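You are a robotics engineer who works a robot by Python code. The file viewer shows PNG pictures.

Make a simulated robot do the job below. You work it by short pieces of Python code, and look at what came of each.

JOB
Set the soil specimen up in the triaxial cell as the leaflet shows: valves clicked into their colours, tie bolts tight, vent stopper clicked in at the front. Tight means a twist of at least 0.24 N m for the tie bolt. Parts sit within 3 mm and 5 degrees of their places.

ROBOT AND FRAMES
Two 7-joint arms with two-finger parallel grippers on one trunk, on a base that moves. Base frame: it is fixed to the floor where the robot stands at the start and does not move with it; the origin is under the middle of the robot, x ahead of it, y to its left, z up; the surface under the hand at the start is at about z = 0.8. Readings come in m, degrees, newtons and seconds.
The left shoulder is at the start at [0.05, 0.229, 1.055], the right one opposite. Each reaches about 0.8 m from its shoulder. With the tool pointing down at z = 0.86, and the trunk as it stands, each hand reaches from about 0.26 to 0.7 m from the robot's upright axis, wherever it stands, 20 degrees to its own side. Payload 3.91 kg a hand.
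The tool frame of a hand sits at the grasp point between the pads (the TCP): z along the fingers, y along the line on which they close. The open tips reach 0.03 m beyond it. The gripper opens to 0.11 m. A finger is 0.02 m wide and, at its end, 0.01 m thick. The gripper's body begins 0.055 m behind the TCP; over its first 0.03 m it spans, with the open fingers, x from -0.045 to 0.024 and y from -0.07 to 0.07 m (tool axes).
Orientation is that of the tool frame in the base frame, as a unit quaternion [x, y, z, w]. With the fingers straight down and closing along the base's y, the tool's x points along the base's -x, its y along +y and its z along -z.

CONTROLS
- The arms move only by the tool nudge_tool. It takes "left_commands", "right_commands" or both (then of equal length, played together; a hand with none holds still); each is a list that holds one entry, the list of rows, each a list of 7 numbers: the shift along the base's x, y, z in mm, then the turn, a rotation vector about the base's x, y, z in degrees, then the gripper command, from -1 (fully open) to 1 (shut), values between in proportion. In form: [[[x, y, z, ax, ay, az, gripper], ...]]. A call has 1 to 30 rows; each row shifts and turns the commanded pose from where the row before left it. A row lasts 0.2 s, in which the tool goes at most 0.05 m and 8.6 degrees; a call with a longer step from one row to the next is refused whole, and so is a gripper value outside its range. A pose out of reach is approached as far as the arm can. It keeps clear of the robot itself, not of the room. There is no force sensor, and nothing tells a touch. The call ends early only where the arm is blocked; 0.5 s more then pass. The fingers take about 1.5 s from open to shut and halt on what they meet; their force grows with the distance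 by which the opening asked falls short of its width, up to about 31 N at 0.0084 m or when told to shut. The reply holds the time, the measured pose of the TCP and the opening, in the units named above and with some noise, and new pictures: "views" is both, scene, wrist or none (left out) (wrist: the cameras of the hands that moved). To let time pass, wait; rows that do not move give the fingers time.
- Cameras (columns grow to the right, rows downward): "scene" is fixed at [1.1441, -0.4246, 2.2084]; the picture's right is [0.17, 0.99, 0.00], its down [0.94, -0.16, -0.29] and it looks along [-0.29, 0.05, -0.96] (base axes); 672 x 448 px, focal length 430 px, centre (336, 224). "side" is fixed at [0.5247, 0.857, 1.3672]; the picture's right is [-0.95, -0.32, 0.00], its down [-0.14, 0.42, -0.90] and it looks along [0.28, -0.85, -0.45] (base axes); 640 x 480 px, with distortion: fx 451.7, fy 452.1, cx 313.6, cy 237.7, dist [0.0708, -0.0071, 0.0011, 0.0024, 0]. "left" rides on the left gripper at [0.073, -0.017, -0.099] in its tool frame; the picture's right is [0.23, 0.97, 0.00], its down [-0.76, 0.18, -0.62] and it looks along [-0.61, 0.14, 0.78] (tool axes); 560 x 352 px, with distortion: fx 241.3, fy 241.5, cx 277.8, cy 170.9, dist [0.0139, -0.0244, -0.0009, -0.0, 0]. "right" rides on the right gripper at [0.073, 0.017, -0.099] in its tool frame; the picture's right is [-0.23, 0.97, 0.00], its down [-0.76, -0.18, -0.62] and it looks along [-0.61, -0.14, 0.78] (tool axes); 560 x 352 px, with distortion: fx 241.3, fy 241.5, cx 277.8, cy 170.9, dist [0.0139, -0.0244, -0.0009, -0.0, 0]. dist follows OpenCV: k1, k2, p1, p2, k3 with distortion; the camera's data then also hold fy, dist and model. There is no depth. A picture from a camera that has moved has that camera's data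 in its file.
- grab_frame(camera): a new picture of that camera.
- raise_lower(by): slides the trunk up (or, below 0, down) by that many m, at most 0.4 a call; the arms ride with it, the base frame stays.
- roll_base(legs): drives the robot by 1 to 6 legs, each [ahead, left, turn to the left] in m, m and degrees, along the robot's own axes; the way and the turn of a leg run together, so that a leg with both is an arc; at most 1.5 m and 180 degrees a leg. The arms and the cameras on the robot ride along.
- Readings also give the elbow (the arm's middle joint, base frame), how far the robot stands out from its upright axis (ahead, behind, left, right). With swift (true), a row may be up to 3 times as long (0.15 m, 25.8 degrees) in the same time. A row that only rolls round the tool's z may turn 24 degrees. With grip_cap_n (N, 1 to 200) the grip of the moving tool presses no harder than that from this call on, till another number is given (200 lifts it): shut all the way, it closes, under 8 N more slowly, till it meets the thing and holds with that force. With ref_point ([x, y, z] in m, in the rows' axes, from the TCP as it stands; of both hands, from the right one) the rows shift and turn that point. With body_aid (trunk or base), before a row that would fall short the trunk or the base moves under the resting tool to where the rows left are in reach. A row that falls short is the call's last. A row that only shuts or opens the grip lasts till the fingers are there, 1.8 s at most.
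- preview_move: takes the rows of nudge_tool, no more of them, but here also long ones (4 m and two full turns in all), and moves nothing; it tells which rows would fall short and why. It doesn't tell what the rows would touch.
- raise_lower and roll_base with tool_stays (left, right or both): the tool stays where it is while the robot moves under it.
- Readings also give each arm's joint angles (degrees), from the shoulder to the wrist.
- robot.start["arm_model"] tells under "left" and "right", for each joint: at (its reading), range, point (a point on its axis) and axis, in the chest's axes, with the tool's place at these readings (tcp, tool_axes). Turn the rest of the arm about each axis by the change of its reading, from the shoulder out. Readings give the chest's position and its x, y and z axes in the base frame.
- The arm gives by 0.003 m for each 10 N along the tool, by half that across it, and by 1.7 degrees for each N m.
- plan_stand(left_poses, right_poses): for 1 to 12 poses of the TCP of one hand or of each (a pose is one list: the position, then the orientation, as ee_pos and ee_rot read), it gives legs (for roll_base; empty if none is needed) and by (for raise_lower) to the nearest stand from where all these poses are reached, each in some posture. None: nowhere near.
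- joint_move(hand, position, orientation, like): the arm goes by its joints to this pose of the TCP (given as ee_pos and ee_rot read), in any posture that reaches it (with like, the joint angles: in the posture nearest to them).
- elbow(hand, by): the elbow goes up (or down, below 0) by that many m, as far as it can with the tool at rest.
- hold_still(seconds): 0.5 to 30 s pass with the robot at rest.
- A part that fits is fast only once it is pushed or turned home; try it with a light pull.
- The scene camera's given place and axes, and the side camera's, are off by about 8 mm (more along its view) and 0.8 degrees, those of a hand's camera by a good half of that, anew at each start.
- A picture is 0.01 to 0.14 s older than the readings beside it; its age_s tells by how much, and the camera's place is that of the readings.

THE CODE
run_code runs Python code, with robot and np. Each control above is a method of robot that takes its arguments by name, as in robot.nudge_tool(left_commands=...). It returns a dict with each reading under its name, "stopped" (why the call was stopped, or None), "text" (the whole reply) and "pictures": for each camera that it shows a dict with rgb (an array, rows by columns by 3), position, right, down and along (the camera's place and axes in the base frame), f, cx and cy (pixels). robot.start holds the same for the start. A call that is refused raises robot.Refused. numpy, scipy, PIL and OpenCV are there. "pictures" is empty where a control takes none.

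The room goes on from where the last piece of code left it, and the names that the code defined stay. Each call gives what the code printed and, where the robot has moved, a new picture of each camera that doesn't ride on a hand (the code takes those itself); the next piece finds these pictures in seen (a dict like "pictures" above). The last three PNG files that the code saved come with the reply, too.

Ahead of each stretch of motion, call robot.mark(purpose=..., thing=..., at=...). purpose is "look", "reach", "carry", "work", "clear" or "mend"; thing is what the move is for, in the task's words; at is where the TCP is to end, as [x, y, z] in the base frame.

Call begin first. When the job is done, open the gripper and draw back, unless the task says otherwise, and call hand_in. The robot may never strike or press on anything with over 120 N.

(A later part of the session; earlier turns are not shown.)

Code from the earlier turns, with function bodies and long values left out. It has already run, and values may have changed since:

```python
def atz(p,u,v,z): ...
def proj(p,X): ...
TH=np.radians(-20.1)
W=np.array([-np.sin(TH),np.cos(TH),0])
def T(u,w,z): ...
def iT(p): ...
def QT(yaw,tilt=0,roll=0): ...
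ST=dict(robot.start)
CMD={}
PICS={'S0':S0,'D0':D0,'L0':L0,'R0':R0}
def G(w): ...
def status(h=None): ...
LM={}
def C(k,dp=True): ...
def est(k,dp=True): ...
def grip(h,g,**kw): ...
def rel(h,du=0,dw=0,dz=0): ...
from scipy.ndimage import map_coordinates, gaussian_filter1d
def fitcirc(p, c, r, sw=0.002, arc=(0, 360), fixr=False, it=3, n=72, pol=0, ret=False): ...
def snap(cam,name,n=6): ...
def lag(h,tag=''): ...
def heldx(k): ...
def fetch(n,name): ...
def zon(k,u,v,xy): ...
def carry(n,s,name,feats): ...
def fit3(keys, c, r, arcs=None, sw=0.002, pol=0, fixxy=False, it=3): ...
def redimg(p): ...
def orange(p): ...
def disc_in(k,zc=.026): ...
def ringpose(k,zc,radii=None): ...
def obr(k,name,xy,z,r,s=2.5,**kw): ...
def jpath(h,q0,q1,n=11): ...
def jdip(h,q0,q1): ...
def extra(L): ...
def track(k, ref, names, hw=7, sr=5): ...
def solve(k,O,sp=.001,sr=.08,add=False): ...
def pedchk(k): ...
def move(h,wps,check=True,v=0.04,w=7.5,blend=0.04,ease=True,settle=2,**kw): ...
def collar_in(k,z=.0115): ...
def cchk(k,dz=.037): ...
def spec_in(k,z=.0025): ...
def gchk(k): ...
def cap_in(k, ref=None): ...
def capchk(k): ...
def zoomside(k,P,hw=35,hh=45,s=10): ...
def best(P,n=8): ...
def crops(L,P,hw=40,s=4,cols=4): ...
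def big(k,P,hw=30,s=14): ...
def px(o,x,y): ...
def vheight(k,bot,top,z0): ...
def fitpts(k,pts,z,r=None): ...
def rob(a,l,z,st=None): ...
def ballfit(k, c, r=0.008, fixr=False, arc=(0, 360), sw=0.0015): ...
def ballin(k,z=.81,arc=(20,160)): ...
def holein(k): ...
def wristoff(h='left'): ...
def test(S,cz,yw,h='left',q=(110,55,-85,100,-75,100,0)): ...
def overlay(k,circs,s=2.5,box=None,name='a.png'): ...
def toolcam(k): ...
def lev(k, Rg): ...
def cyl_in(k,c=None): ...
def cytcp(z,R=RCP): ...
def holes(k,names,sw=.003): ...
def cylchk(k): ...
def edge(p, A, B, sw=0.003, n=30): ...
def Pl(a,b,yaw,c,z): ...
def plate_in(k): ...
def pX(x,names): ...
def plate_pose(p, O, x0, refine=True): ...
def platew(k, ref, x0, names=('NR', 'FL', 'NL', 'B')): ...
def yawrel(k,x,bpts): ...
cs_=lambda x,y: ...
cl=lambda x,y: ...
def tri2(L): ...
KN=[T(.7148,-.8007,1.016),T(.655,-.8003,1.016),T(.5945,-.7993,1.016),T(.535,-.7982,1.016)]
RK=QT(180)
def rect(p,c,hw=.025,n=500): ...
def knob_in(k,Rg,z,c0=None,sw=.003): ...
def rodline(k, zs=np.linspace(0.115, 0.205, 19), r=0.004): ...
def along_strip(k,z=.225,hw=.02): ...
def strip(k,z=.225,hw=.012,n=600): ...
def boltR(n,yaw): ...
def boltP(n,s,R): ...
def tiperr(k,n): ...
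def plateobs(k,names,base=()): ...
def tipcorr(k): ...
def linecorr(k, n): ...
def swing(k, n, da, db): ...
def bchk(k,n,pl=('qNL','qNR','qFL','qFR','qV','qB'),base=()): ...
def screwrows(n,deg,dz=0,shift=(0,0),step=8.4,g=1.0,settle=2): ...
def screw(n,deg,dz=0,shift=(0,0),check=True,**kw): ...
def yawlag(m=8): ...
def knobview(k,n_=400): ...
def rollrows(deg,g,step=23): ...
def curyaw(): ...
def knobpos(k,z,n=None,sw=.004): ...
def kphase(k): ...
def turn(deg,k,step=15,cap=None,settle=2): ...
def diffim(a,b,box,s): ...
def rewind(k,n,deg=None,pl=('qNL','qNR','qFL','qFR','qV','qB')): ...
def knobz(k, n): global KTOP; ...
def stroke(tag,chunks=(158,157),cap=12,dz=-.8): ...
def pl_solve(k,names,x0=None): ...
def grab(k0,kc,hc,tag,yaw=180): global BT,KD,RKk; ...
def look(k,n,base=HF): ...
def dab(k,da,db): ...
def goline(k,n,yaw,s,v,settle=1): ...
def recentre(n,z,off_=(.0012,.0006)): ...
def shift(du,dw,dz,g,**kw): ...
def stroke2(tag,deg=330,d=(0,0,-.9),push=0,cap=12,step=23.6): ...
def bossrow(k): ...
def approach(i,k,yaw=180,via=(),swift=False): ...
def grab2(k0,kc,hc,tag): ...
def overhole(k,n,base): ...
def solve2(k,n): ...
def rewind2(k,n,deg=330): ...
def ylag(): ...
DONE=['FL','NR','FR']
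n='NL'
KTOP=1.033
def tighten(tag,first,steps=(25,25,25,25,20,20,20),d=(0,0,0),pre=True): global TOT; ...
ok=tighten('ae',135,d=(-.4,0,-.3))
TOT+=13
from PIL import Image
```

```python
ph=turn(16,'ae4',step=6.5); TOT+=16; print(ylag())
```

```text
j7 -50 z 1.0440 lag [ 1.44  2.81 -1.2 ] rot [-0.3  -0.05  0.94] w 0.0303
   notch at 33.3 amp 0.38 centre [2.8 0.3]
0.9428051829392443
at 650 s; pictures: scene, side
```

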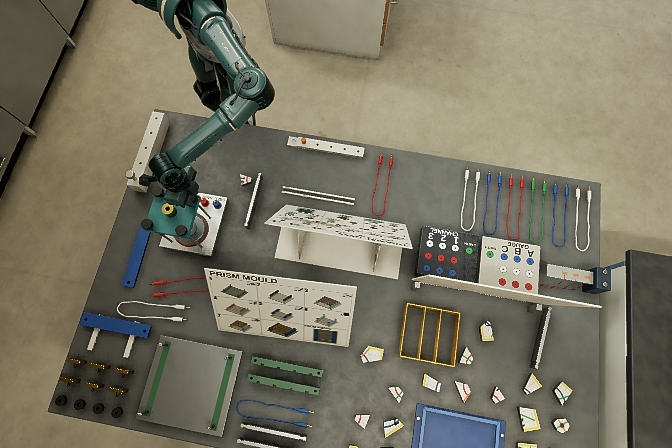

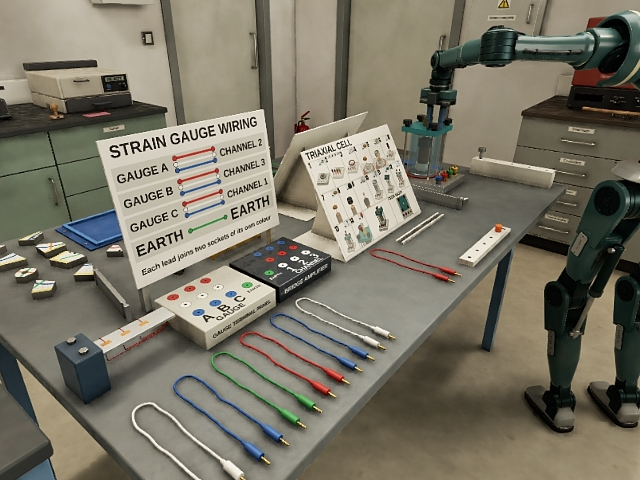

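```python
DONE.append('NL')
def tgt(n,z,off_=(.0012,.0008)):
    c=LM['h'+n]*.6+LM['q'+n]*.4; return np.r_[(c-T(*off_,0))[:2],z]
print(curyaw(), {k:iT(tgt(k,1.045)).round(4) for k in ['FL','NR','FR','NL']})
def hop(n,yaw,k):
    robot.mark(purpose='reach',thing='tie bolt (final tightening)',at=list(tgt(n,1.045)))
    grip('left',G(.046))
    y0=curyaw()%360
    wps=[(rel('left',0,0,38),None,G(.046),.025),(tgt(n,1.088),QT(yaw),G(.046)),(tgt(n,1.075),QT(yaw),G(.046),.02)]
    move('left',wps,w=8.3,settle=2); status(); snap('left',k)
    t,R=est(k); p=lev(k,RK); z=1.033-t[2]; 
    c,r,q=fitcirc(p,[0,0,z],.0158,sw=.006,arc=(100,260),fixr=True); print('knob in hand frame',iT(c)*1000,q)
```

```text
86.00494933686981 {'FL': array([ 0.9587, -0.5208,  1.045 ]), 'NR': array([ 0.8539, -0.6236,  1.045 ]), 'FR': array([ 0.9578, -0.6246,  1.045 ]), 'NL': array([ 0.8549, -0.5198,  1.045 ])}
at 650 s; pictures: none, as the robot has not moved
```

```python
def hop(n,yaw,k):
    robot.mark(purpose='reach',thing='tie bolt, final tightening',at=list(tgt(n,1.045)))
    grip('left',G(.046))
    y0=curyaw()%360; ym=y0+((yaw-y0+90)%360-90)*.2
    wps=[(rel('left',0,0,36),QT(ym),G(.046),.025),(tgt(n,1.086),QT(yaw-6),G(.046)),(tgt(n,1.072),QT(yaw),G(.046),.02)]
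    move('left',wps,w=8.3,settle=2); status(); snap('left',k)
    t,R=est(k); p=lev(k,RK); z=1.033-t[2]
    c,r,q=fitcirc(p,[0,0,z],.0158,sw=.006,arc=(100,260),fixr=True); print('knob in hand frame',iT(c)*1000,q)
    Image.fromarray(C(k)['rgb']).resize((1120,704),Image.LANCZOS).save('a.png')
    return c
n='FL'; c=hop('FL',185,'f1')
```

```text
width 0.0462 None
left T [ 0.959  -0.5199  1.0713] meas-cmd mm [ 0.3  0.8 -0.7] rot [-0.29 -0.3   0.28] w 0.0462 q [  52.   69.  -33.   57. -112.  100.   29.] elb [ 0.68 -0.42  1.21]
right T [ 0.3125 -1.0838  1.2467] meas-cmd mm [-1.3  1.  -0.3] rot [ 0.    0.   -0.11] w 0.0319 q [116.  57. -88. 118. -66. 104.  20.] elb [ 0.04 -1.17  1.36]
t 653.4 base [ 0.2102 -0.6759] -44.0 chest z 1.2762 stopped None
knob in hand frame [  2.3804  -0.0503 -37.8389] (0.2, 39)
at 653 s; pictures: scene, side, a.png
```

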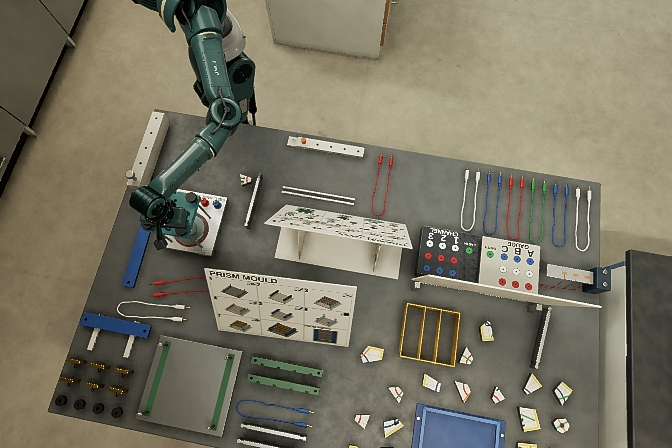

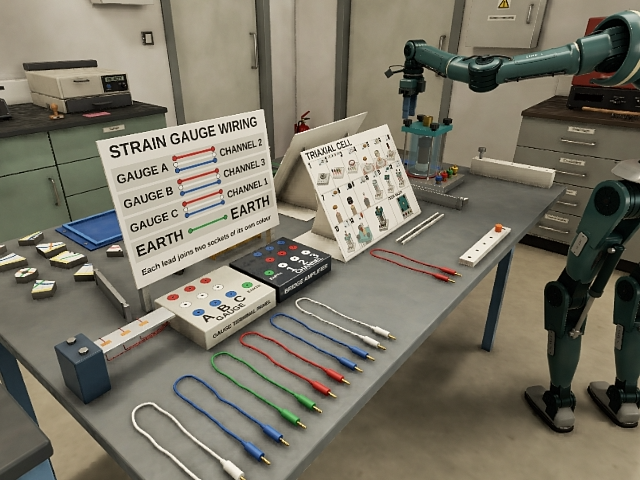

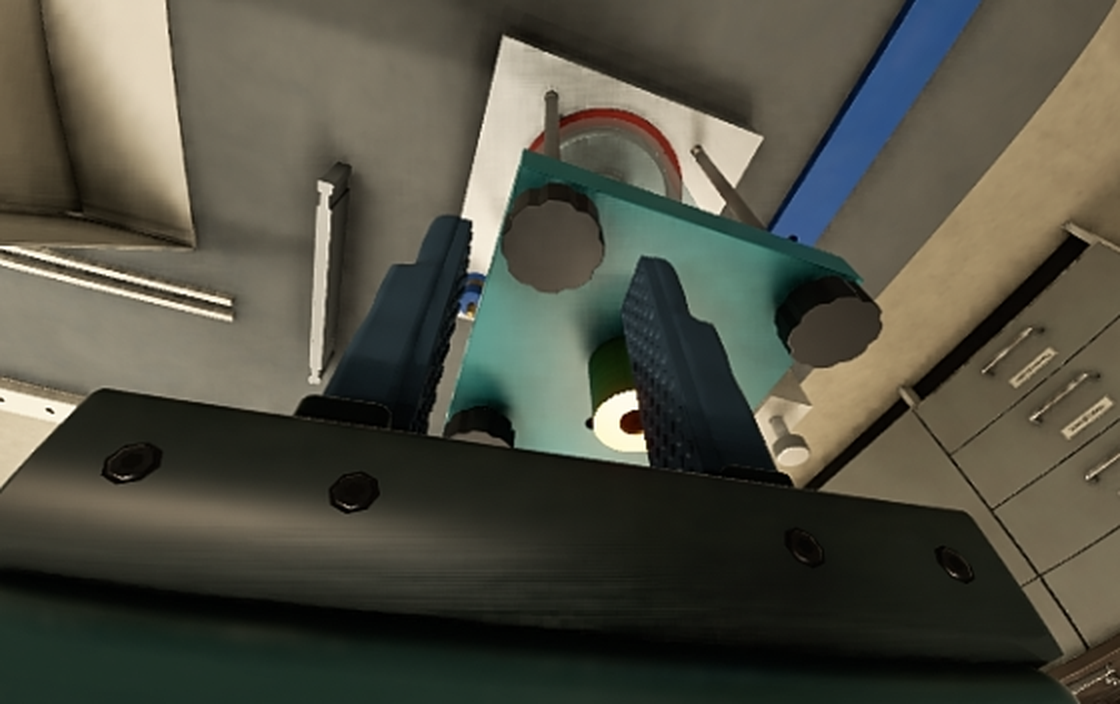

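```python
tg=tgt('FL',1.045)+T(.0012,0,0)
move('left',[(tg,None,G(.040),.015)],settle=1)
robot.mark(purpose='work',thing='tie bolt 1',at=list(tg))
TOT=0
def tighten(tag,first,steps=(20,20,20,20,20,20,20),d=(0,0,0),pre=True):
    global TOT
    if pre: shift(*d,G(.036),grip_cap_n=200)
    grip('left',1.0,grip_cap_n=200); lag('left','grip'); snap('left',tag+'g'); ph0=kphase(tag+'g'); hi=0
    for i,dg in enumerate((first,)+tuple(steps)):
        if ST['left_joint angles'][6]-dg<-168: print('wrist at its end'); return False
        ph=turn(dg,tag+str(i),step=18 if dg>60 else 6.7); TOT+=dg; sl=(ph-ph0+10)%45-10; ph0=ph; yl=ylag(); print('TOT',TOT,'slip',round(sl,1),'twist lag %.2f'%yl)
        hi+=yl>.55
        if hi>=2 or yl>.8 or (i>0 and sl>.65*dg): return True
    return False
ok=tighten('f1',20,pre=False); print(ok)
```

```text
width 0.0303 None
grip z 1.0443 lag [ 0.85  1.73 -0.67] rot [-0.37 -0.26  0.25] w 0.0303
   notch at 32.7 amp 0.25 centre [0.6 0. ]
j7 10 z 1.0441 lag [ 1.98  1.35 -0.94] rot [-0.43 -0.02  0.98] w 0.0305
   notch at 40.4 amp 0.45 centre [1.1 0.3]
TOT 20 slip 7.7 twist lag 0.98
True
at 656 s; pictures: scene, side
```

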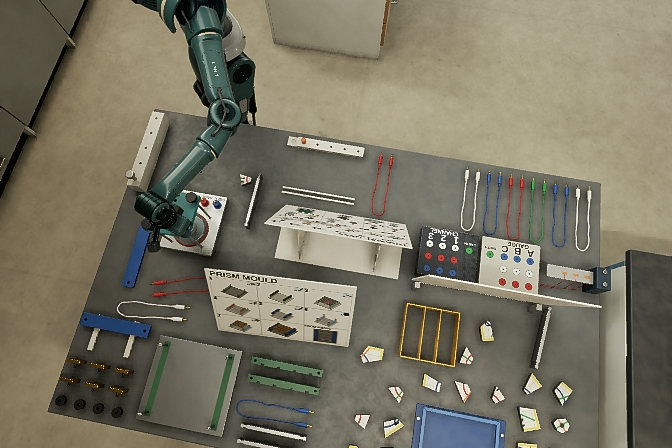

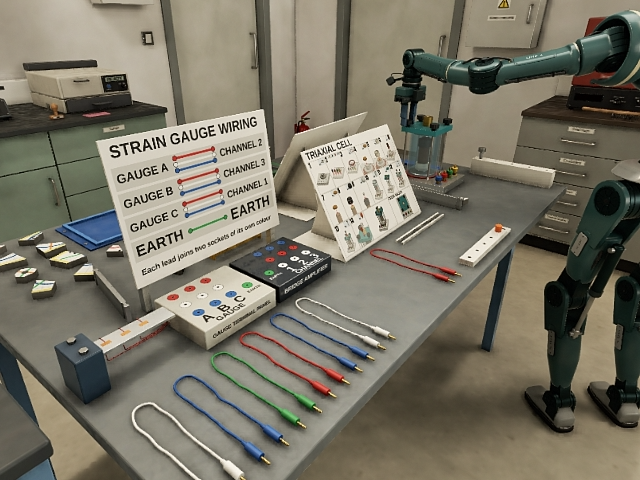

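```python
ph=turn(13,'f1b',step=6.5); print(ylag())
```

```text
j7 -3 z 1.0450 lag [ 1.93 -0.12  0.01] rot [-0.36 -0.54  0.54] w 0.0306
   notch at 6.0 amp 0.46 centre [0.4 0.3]
0.5388886170402891
at 657 s; pictures: scene, side
```

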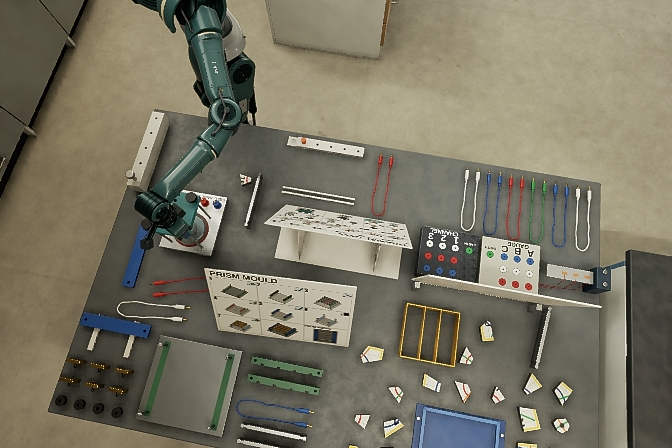

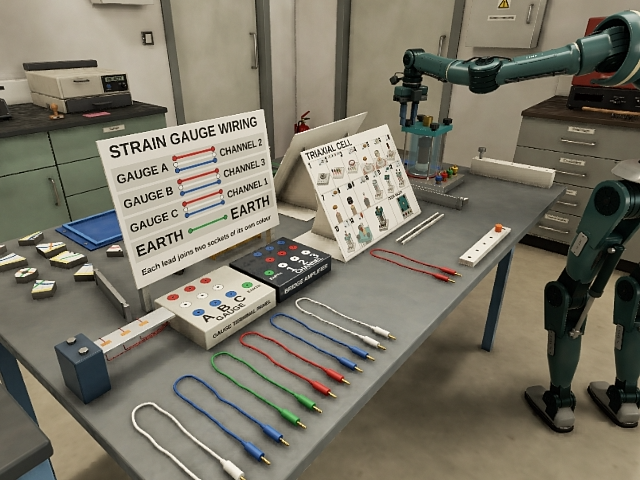

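```python
n='FR'; c=hop('FR',178,'f3')
```

```text
width 0.0458 None
left T [ 0.9571 -0.6231  1.0723] meas-cmd mm [-0.6  1.5  0.3] rot [-0.06 -0.36 -0.16] w 0.0458 q [  61.   57.  -38.   56. -119.  103.   31.] elb [ 0.7  -0.48  1.2 ]
right T [ 0.3126 -1.0837  1.2467] meas-cmd mm [-1.3  1.1 -0.3] rot [0. 0. 0.] w 0.0319 q [116.  57. -88. 118. -66. 104.  20.] elb [ 0.04 -1.17  1.36]
t 659.5 base [ 0.2102 -0.6759] -44.0 chest z 1.2762 stopped None
knob in hand frame [  2.0393   0.2787 -40.1461] (0.13, 49)
at 660 s; pictures: scene, side, a.png
```

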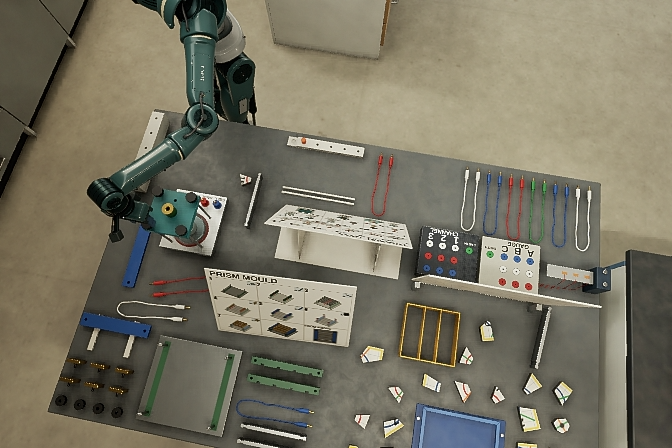

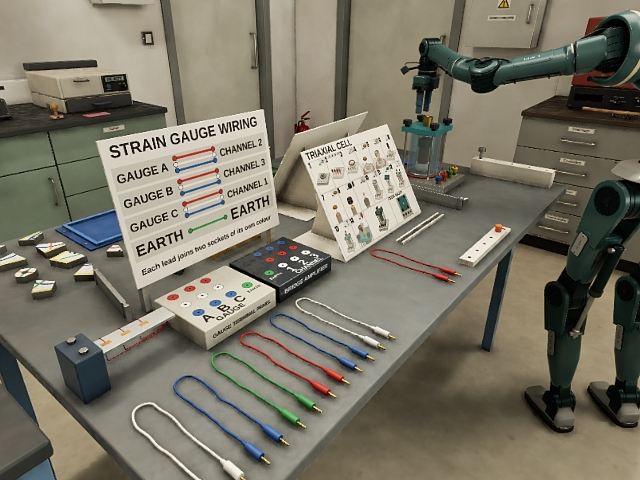

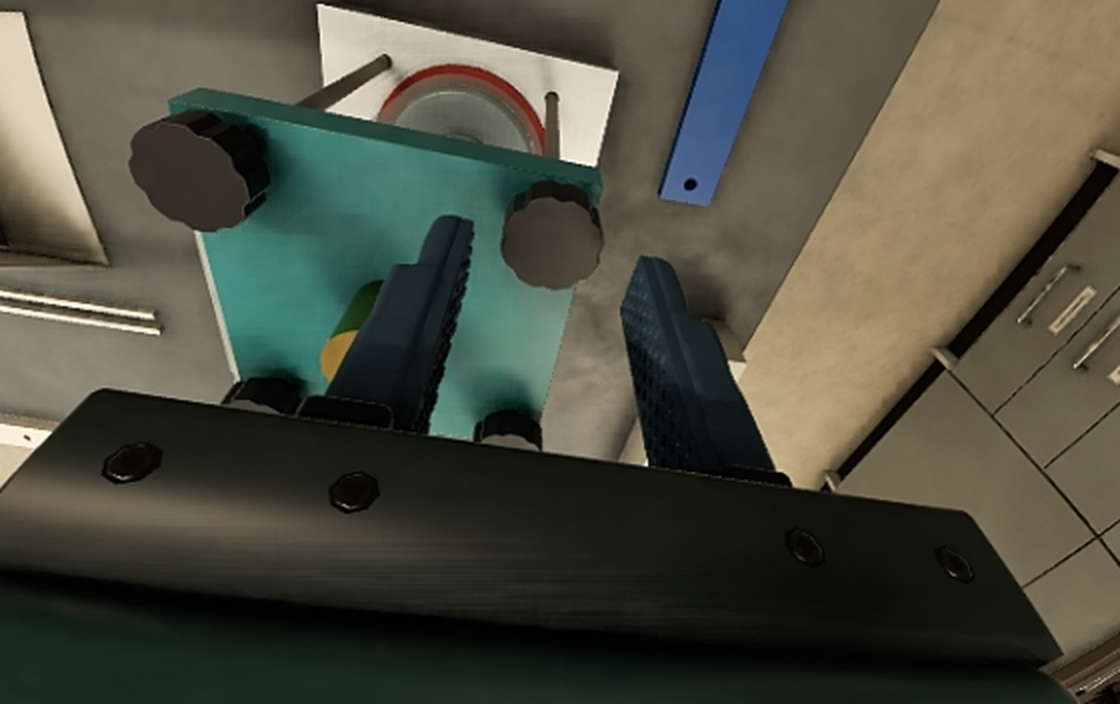

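```python
tg=tgt('FR',1.045)+T(.001,0,0)
move('left',[(tg,None,G(.040),.015)],settle=1)
robot.mark(purpose='work',thing='tie bolt 3',at=list(tg))
TOT=0
ok=tighten('f3',18,steps=(13,13,13,13,20,20,20),pre=False); print(ok)
```

```text
width 0.0308 None
grip z 1.0443 lag [ 1.06  0.53 -0.71] rot [ 0.04 -0.47 -0.15] w 0.0308
   notch at 44.6 amp 0.53 centre [1.5 0.2]
j7 14 z 1.0447 lag [ 1.    1.23 -0.3 ] rot [-0.13 -0.29  0.91] w 0.0305
   notch at 17.6 amp 0.41 centre [1.3 0.3]
TOT 18 slip 17.9 twist lag 0.91
True
at 662 s; pictures: scene, side
```

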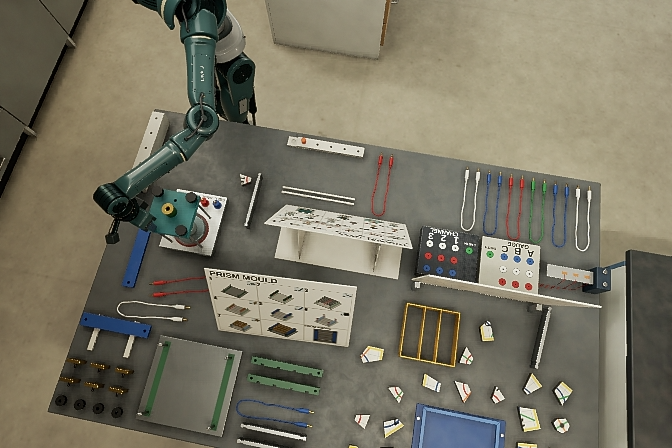

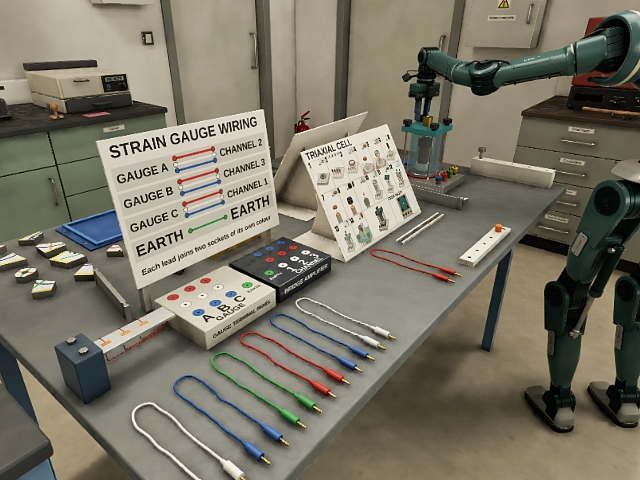

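```python
n='NR'; c=hop('NR',185,'f2')
```

```text
width 0.0465 None
left T [ 0.8531 -0.6243  1.0717] meas-cmd mm [-0.8 -0.7 -0.3] rot [ 0.02 -0.11  0.04] w 0.0465 q [  40.   71.  -29.   91. -105.  102.   60.] elb [ 0.67 -0.4   1.2 ]
right T [ 0.3125 -1.0838  1.2467] meas-cmd mm [-1.3  1.  -0.3] rot [ 0.    0.   -0.11] w 0.0319 q [116.  57. -88. 118. -66. 104.  20.] elb [ 0.03 -1.17  1.36]
t 664.5 base [ 0.2102 -0.676 ] -44.0 chest z 1.2767 stopped None
knob in hand frame [  2.9994   0.7111 -36.8444] (0.16, 44)
at 665 s; pictures: scene, side, a.png
```

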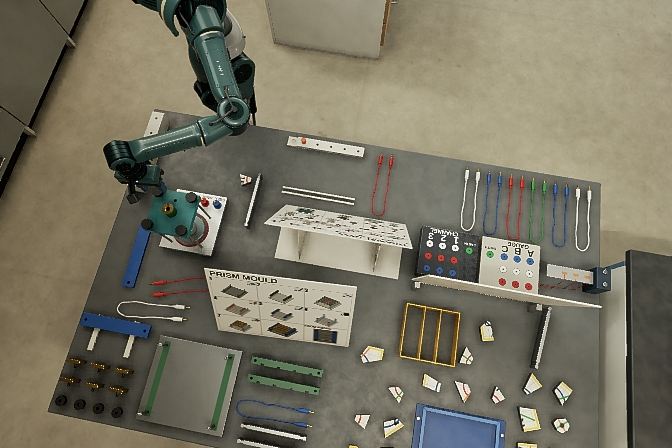

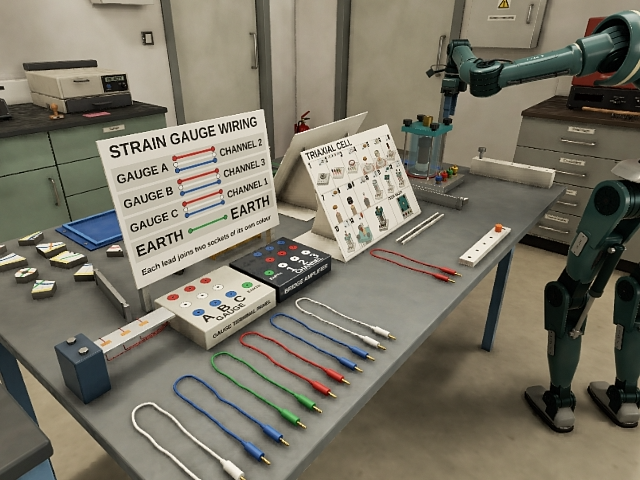

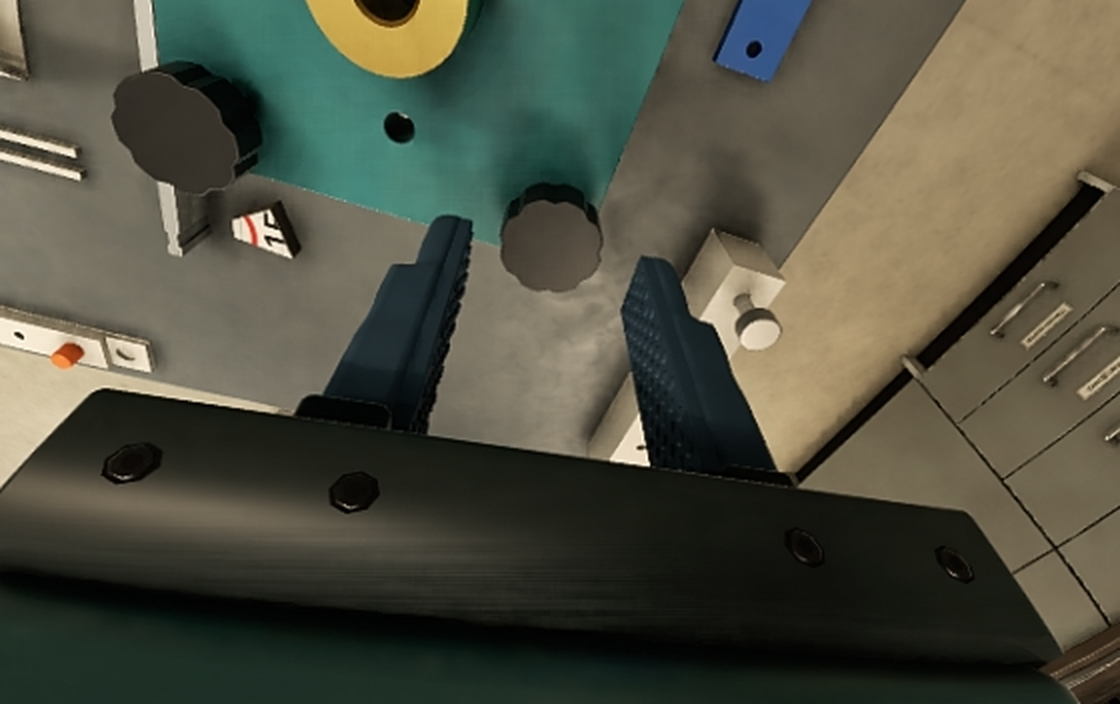

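```python
tg=tgt('NR',1.045)+T(.0016,.0008,0)
move('left',[(tg,None,G(.040),.015)],settle=1)
robot.mark(purpose='work',thing='tie bolt 2',at=list(tg))
TOT=0
ok=tighten('f2',18,steps=(13,13,13,13,20,20,20),pre=False); print(ok)
```

```text
width 0.0308 None
grip z 1.0453 lag [0.14 1.09 0.29] rot [ 0.02 -0.48 -0.17] w 0.0308
   notch at 6.0 amp 0.58 centre [0.3 0.1]
j7 42 z 1.0452 lag [1.24 0.05 0.18] rot [-0.31 -0.56  1.19] w 0.0305
   notch at 15.6 amp 0.17 centre [-0.4  0.2]
TOT 18 slip 9.6 twist lag 1.19
True
at 667 s; pictures: scene, side
```

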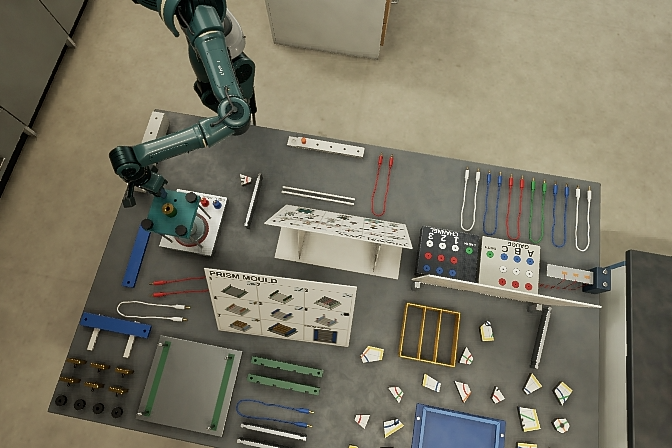

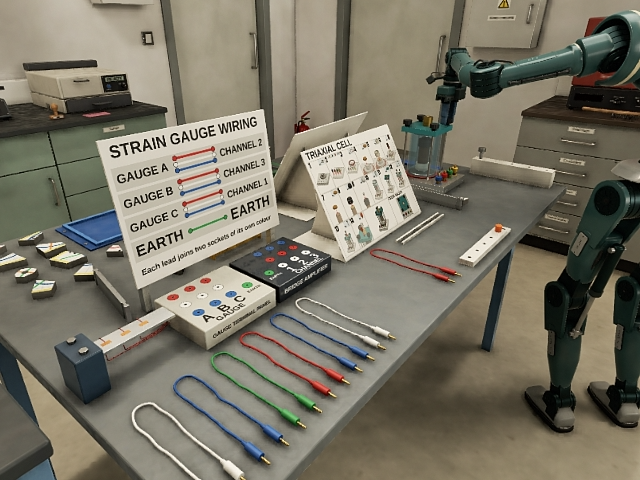

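```python
def wphase(k,n,half=80):
    p=C(k); o=np.array(p['position']); c0=np.r_[LM['q'+n][:2],1.033]; a=iT(c0-o); y=np.degrees(np.arctan2(a[1],a[0]))
    c,r,q=fitcirc(p,c0,.0158,sw=.005,arc=(y-half,y+half),fixr=True)
    th=np.radians(np.arange(y-half,y+half,1.5)); d=np.c_[np.cos(th+TH),np.sin(th+TH),0*th]; s_=np.linspace(-.002,.0015,36); uv=proj(p,(c+d[:,None]*(.0158+s_)[None,:,None]).reshape(-1,3)).reshape(len(th),36,2)
    pr=np.stack([map_coordinates(p['rgb'][...,i].astype(float),[uv[...,1],uv[...,0]],order=3) for i in range(3)],-1); g=np.linalg.norm(gaussian_filter1d(pr,1.5,axis=1,order=1),axis=-1); r_=s_[g.argmax(1)]; r_=r_-gaussian_filter1d(r_,12,mode='nearest')
    out=[]
    for m in (8,9,10):
        F=(r_*np.exp(1j*m*th)).sum(); out.append((m,round((np.degrees(np.angle(-F))/m)%(360/m),1),round(abs(F)/len(th)*2000,2)))
    print(k,n,q,out)
for k,n_ in [('ae4','FL'),('f1','FL'),('f1g','FL'),('f10','FL'),('f1b','FL'),('f3','FL'),('f3g','FL'),('f1','FR'),('f3','FR'),('f3g','FR'),('f30','FR'),('f2','NR'),('f2g','NR'),('f20','NR'),('ae1','NL'),('ae2','NL'),('ae3','NL'),('ae4','NL'),('f2','NL')]:
    try: wphase(k,n_)
    except Exception as e: print(k,n_,'ERR',e)
```

```text
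ae4 FL (0.32, 36) [(8, np.float64(39.0), np.float64(0.25)), (9, np.float64(38.7), np.float64(0.31)), (10, np.float64(4.1), np.float64(0.25))]
f1 FL (0.23, 43) [(8, np.float64(33.5), np.float64(0.43)), (9, np.float64(12.1), np.float64(0.31)), (10, np.float64(34.0), np.float64(0.07))]
f1g FL (0.37, 34) [(8, np.float64(35.4), np.float64(0.26)), (9, np.float64(13.0), np.float64(0.29)), (10, np.float64(28.2), np.float64(0.2))]
f10 FL (0.23, 37) [(8, np.float64(24.7), np.float64(0.37)), (9, np.float64(39.3), np.float64(0.31)), (10, np.float64(14.4), np.float64(0.12))]
f1b FL (0.18, 39) [(8, np.float64(25.2), np.float64(0.52)), (9, np.float64(40.0), np.float64(0.22)), (10, np.float64(6.4), np.float64(0.07))]
f3 FL (0.23, 42) [(8, np.float64(23.6), np.float64(0.48)), (9, np.float64(35.2), np.float64(0.39)), (10, np.float64(8.2), np.float64(0.13))]
f3g FL (0.2, 45) [(8, np.float64(18.8), np.float64(0.08)), (9, np.float64(39.6), np.float64(0.18)), (10, np.float64(12.2), np.float64(0.09))]
f1 FR (0.3, 35) [(8, np.float64(44.8), np.float64(0.45)), (9, np.float64(26.5), np.float64(0.34)), (10, np.float64(11.3), np.float64(0.12))]
f3 FR (0.13, 45) [(8, np.float64(0.3), np.float64(0.39)), (9, np.float64(20.2), np.float64(0.27)), (10, np.float64(33.0), np.float64(0.09))]
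f3g FR (0.33, 34) [(8, np.float64(43.0), np.float64(0.49)), (9, np.float64(18.2), np.float64(0.43)), (10, np.float64(35.5), np.float64(0.17))]
f30 FR (0.18, 41) [(8, np.float64(43.3), np.float64(0.36)), (9, np.float64(17.9), np.float64(0.26)), (10, np.float64(34.6), np.float64(0.13))]
f2 NR (0.11, 50) [(8, np.float64(13.7), np.float64(0.43)), (9, np.float64(33.7), np.float64(0.34)), (10, np.float64(13.0), np.float64(0.14))]
f2g NR (0.33, 32) [(8, np.float64(11.8), np.float64(0.45)), (9, np.float64(32.0), np.float64(0.35)), (10, np.float64(15.4), np.float64(0.16))]
f20 NR (0.21, 43) [(8, np.float64(11.0), np.float64(0.27)), (9, np.float64(29.3), np.float64(0.14)), (10, np.float64(1.7), np.float64(0.18))]
ae1 NL (0.2, 45) [(8, np.float64(7.5), np.float64(0.22)), (9, np.float64(15.9), np.float64(0.25)), (10, np.float64(28.1), np.float64(0.32))]
ae2 NL (0.27, 37) [(8, np.float64(33.0), np.float64(0.48)), (9, np.float64(5.0), np.float64(0.33)), (10, np.float64(19.1), np.float64(0.11))]
ae3 NL (0.25, 38) [(8, np.float64(30.6), np.float64(0.43)), (9, np.float64(2.3), np.float64(0.31)), (10, np.float64(15.7), np.float64(0.2))]
ae4 NL (0.29, 37) [(8, np.float64(31.1), np.float64(0.36)), (9, np.float64(36.3), np.float64(0.32)), (10, np.float64(5.8), np.float64(0.21))]
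f2 NL (0.29, 37) [(8, np.float64(31.8), np.float64(0.35)), (9, np.float64(1.1), np.float64(0.29)), (10, np.float64(11.3), np.float64(0.18))]
at 667 s; pictures: none, as the robot has not moved
```

```python
RAM=T(.7717,-.7954,.907)
for k in ['f2','f2g','f1']:
    try:
        c,r,q=fitcirc(C(k),RAM,.013,sw=.005); print(k,iT(c),r,q)
    except Exception as e: print(k,e)
wps=[(rel('left',0,0,36),None,G(.046),.025),(T(.80,-.74,1.06),QT(176),G(.046)),(RAM+[0,0,.075],QT(180),G(.046)),(RAM+[0,0,.012],QT(180),G(.046),.02)]
move('left',wps,check='only')
```

```text
f2 [ 0.7759 -0.7936  0.907 ] 0.012742386496931891 (0.11, 58)
f2g [ 0.7745 -0.7938  0.907 ] 0.01270319472848022 (0.11, 60)
f1 [ 0.7755 -0.7914  0.907 ] 0.014162204285259857 (0.6, 24)
every row is in reach
at 667 s; pictures: scene, side
```

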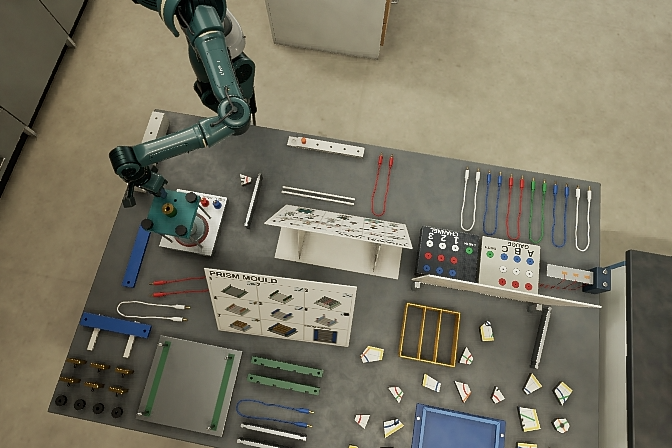

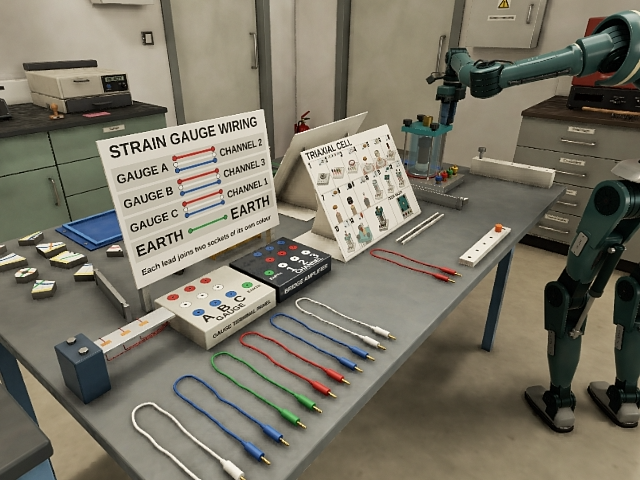

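```python
RAM=T(.7730,-.7948,.907)
robot.mark(purpose='reach',thing='ram',at=list(RAM+[0,0,.012]))
grip('left',G(.046))
wps=[(rel('left',0,0,36),None,G(.046),.025),(T(.80,-.74,1.06),QT(176),G(.046)),(RAM+[0,0,.085],QT(180),G(.046)),(RAM+[0,0,.052],QT(180),G(.046),.025)]
move('left',wps,settle=3); status(); snap('left','r1')
c,r,q=fitcirc(C('r1'),RAM,.0128,sw=.005); print(iT(c),r,q, 'tcp',iT(est('r1')[0]))
overlay('r1',[(c,r)],s=5,box=(190,20,365,180))
```

```text
width 0.0466 None
left T [ 0.7743 -0.7937  0.9592] meas-cmd mm [1.3 1.1 0.2] rot [ 0.15 -0.21 -0.05] w 0.0466 q [  47.   47.  -50.   89. -118.   95.   75.] elb [ 0.68 -0.51  1.13]
right T [ 0.3125 -1.0837  1.2467] meas-cmd mm [-1.4  1.1 -0.3] rot [ 0.    0.   -0.11] w 0.0319 q [116.  57. -88. 118. -66. 104.  20.] elb [ 0.03 -1.17  1.36]
t 670.2 base [ 0.2102 -0.6759] -44.0 chest z 1.2768 stopped None
[ 0.7747 -0.8003  0.907 ] 0.012367355601227878 (0.08, 54) tcp [ 0.7752 -0.7954  0.958 ]
at 670 s; pictures: scene, side, a.png
```

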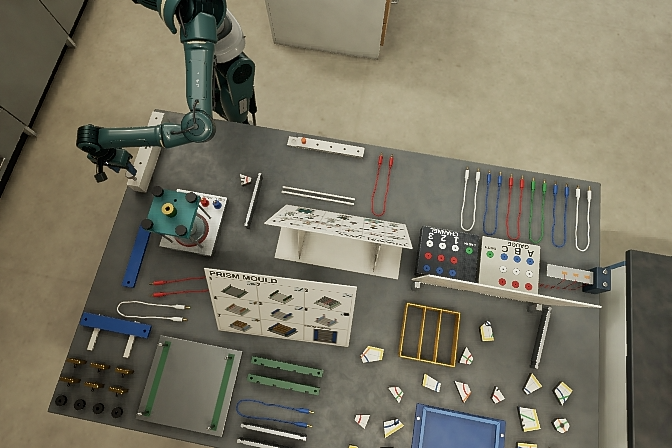

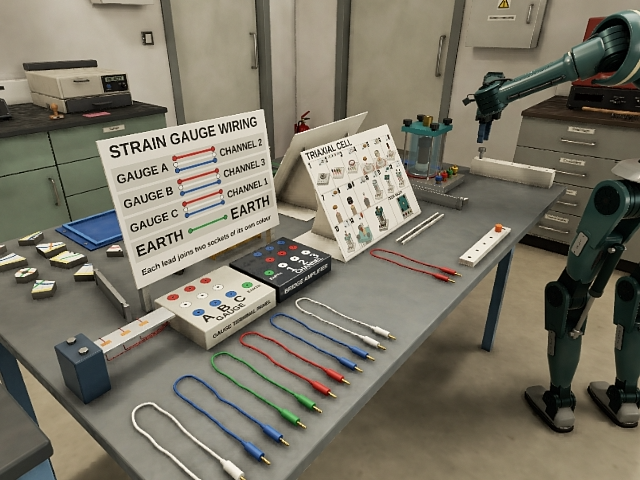

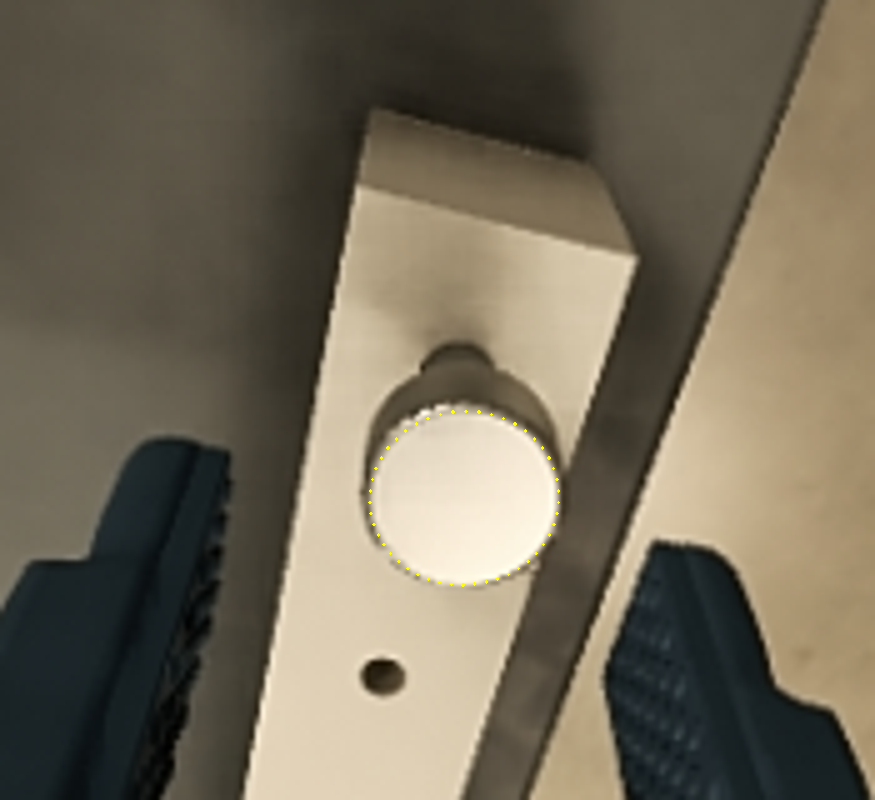

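```python
c,r=fit3(['f2g','r1'],T(.774,-.798,.905),.0126,sw=.005)
c2,r2=fit3(['f2','r1'],T(.774,-.798,.905),.0126,sw=.005)
p=C('r1'); print('cam',iT(p['position']))
for z in (.900,.903,.907):
    cc,rr,q=fitcirc(p,np.r_[c[:2],z],.0126,sw=.005); print(z,iT(cc),rr,q)
# rack hole of the ram, near arc, and the neighbouring bolt hole
hc,hr,q=fitcirc(p,T(.774,-.7975,.86),.007,sw=.004,arc=(-60,60),pol=1); print('ram hole',iT(hc),hr,q)
print([iT(x).round(4) for x in KN])
h0=atz(p,(190+381/5-.5,20+677/5-.5),.86); hc2,hr2,q=fitcirc(p,np.array(h0).ravel(),.0047,sw=.003,pol=1); print('bolt hole',iT(hc2),hr2,q)
bc,br,q=fitcirc(p,np.r_[cc[:2],.895],.013,sw=.004,arc=(-75,75),fixr=True); print('head lower rim',iT(bc),q)
ims=[big('r1',cc,30,14)[0],big('f2',cc,20,21)[0]]
W=Image.new('RGB',(1680,840)); [W.paste(im,(840*i,0)) for i,im in enumerate(ims)]; W.save('a.png')
```

```text
[ 0.7704 -0.8015  0.8981] r 13.12 med 0.51 65 144
[ 0.7696 -0.8017  0.896 ] r 13.31 med 0.12 111 144
cam [ 0.8442 -0.7805  1.0518]
0.9 [ 0.7714 -0.8012  0.9   ] 0.012963602369685431 (0.08, 54)
0.903 [ 0.7728 -0.8008  0.903 ] 0.012707821511846766 (0.08, 54)
0.907 [ 0.7747 -0.8003  0.907 ] 0.01236791370080156 (0.08, 54)
ram hole [ 0.7727 -0.8008  0.86  ] 0.0065434886871124824 (0.04, 72)
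[array([ 0.7148, -0.8007,  1.016 ]), array([ 0.6549, -0.7996,  1.0175]), array([ 0.5945, -0.7993,  1.0175]), array([ 0.534 , -0.7982,  1.0175])]
Traceback (most recent call last):
  File "code222", line 9, in <module>
    h0=atz(p,(190+381/5-.5,20+677/5-.5),.86); hc2,hr2,q=fitcirc(p,np.array(h0).ravel(),.0047,sw=.003,pol=1); print('bolt hole',iT(hc2),hr2,q)
TypeError: atz() missing 1 required positional argument: 'z'
at 670 s; pictures: none, as the robot has not moved
```

```python
t,R=est('r1'); d=iT(T(.7717,-.8011,.912)-t)*1000; print(d)
move('left',[(rel('left',d[0],d[1],-16),None,G(.044),.016),(rel('left',*d),None,G(.038),.016)],settle=2); lag('left','down'); snap('left','r2')
c,r=fit3(['r1','r2'],T(.7717,-.8011,.9),.013,sw=.003); t,R=est('r2'); print('head-tcp',iT(c-t)*1000)
p=lev('r2',RK); cc,rr,q=fitcirc(p,[0,0,-.012],.013,sw=.004); print(iT(cc)*1000,rr,q)
overlay('r2',[(c,r)],s=5,box=(190,40,365,200))
```

```text
[ -3.4712  -5.6697 -46.0206]
down z 0.9128 lag [ 1.67  1.16 -0.14] rot [-0.4  -0.22 -0.08] w 0.0379
[ 0.7766 -0.7991  0.9105] r 12.40 med 0.40 56 139
head-tcp [ 5.1451  1.2073 -3.4172]
[ -0.0998   1.4155 -12.    ] 0.013639042744926671 (0.2, 49)
at 672 s; pictures: scene, side, a.png
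```

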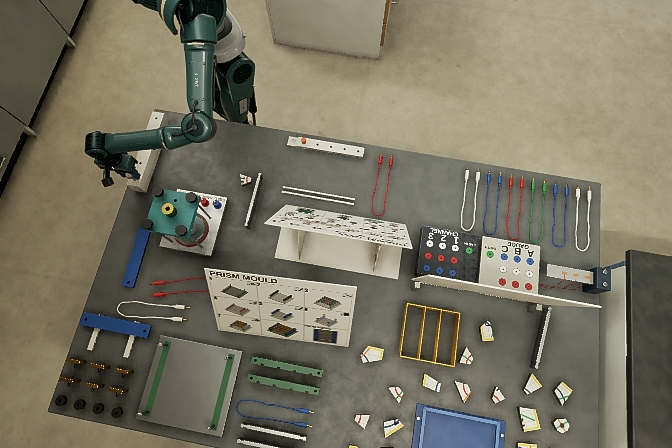

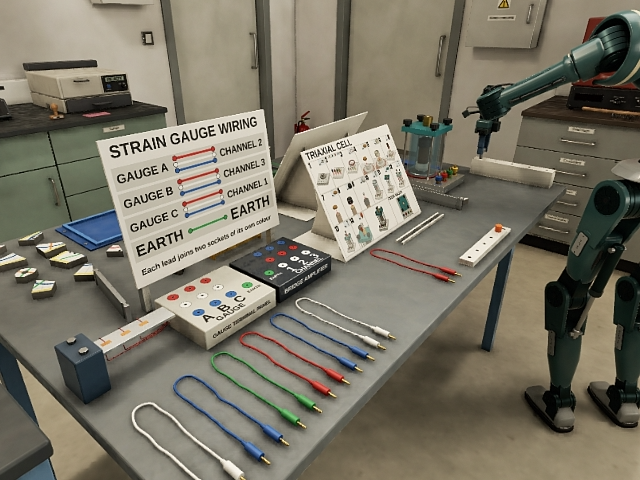

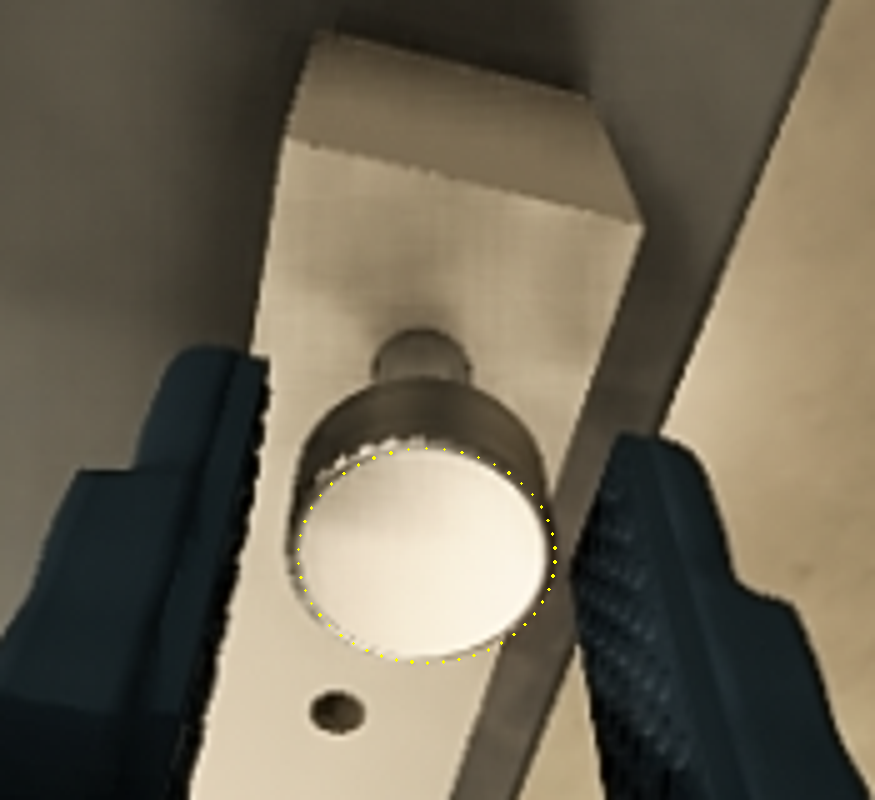

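```python
for k in ['r1','r2']:
    p=C(k); t,R=est(k)
    hc,hr,q=fitcirc(p,T(.7727,-.8008,.86),.0065,sw=.003,arc=(-70,70),pol=1); print(k,'ram hole',iT(hc),round(hr*1000,2),q,'hole-tcp',iT(hc-t)*1000)
    hc2,hr2,q=fitcirc(p,T(.7127,-.7995,.86),.0047,sw=.003,pol=1); print('  bolt hole',iT(hc2),round(hr2*1000,2),q)
    for z in (.9,.905):
        cc,rr,q=fitcirc(p,np.r_[hc[:2],z],.0125,sw=.004,pol=-1); print('  top',z,iT(cc),round(rr*1000,2),q,'cc-hole',iT(cc-hc)[:2]*1000)
    for z in (.888,.893):
        cc,rr,q=fitcirc(p,np.r_[hc[:2],z],.0135,sw=.004,arc=(-70,70),pol=1); print('  rim',z,iT(cc),round(rr*1000,2),q,'cc-hole',iT(cc-hc)[:2]*1000)
```

```text
r1 ram hole [ 0.7726 -0.8008  0.86  ] 6.61 (0.04, 68) hole-tcp [ -2.5478  -5.3378 -98.0206]
  bolt hole [ 0.713 -0.8    0.86 ] 4.29 (0.05, 72)
  top 0.9 [ 0.7714 -0.8012  0.9   ] 12.96 (0.07, 57) cc-hole [-1.233  -0.4574]
  top 0.905 [ 0.7738 -0.8005  0.905 ] 12.54 (0.07, 57) cc-hole [1.1654 0.2266]
  rim 0.888 [ 0.7724 -0.8009  0.888 ] 13.9 (0.05, 50) cc-hole [-0.2701 -0.1558]
  rim 0.893 [ 0.7745 -0.8003  0.893 ] 13.47 (0.05, 50) cc-hole [1.9197 0.4673]
r2 ram hole [ 0.7719 -0.7994  0.86  ] 6.76 (0.04, 72) hole-tcp [  0.4203   0.8465 -53.8798]
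  bolt hole [ 0.7117 -0.7985  0.86  ] 4.46 (0.07, 72)
  top 0.9 [ 0.77 -0.8   0.9 ] 13.17 (0.12, 53) cc-hole [-1.8953 -0.591 ]
  top 0.905 [ 0.7733 -0.7993  0.905 ] 12.56 (0.12, 53) cc-hole [1.3863 0.1129]
  rim 0.888 [ 0.7709 -0.7997  0.888 ] 14.32 (0.03, 71) cc-hole [-0.9542 -0.2631]
  rim 0.893 [ 0.7738 -0.7991  0.893 ] 13.72 (0.03, 71) cc-hole [1.9598 0.3565]
at 672 s; pictures: none, as the robot has not moved
```

```python
shift(.4,.8,0,G(.033),grip_cap_n=16); grip('left',1.0,grip_cap_n=16); lag('left','grip'); snap('left','r3')
BOSS=LM['qB'].copy(); print(iT(BOSS))
robot.mark(purpose='carry',thing='ram',at=list(np.r_[BOSS[:2],1.09]))
move('left',[(rel('left',0,0,12),None,1.0,.008),(rel('left',0,0,85),None,1.0,.025)],settle=2); lag('left','out'); snap('left','r4'); snap('side','s60')
W=Image.new('RGB',(1750,800))
W.paste(Image.fromarray(C('r3')['rgb']).crop((190,20,365,180)).resize((875,800),Image.BICUBIC),(0,0)); W.paste(Image.fromarray(C('r4')['rgb']).crop((190,20,365,180)).resize((875,800),Image.BICUBIC),(875,0)); W.save('a.png')
Image.fromarray(PICS['s60']['rgb']).crop((450,90,520,180)).resize((700,900),Image.BICUBIC).save('b.png')
```

```text
width 0.0275 None
grip z 0.9131 lag [2.7  0.96 0.11] rot [-0.34 -0.17 -0.11] w 0.0275
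[ 0.9072 -0.5708  1.0424]
out z 0.9966 lag [ 0.63  0.11 -1.35] rot [-0.38 -0.22 -0.04] w 0.0275
at 675 s; pictures: scene, side, a.png, b.png
```

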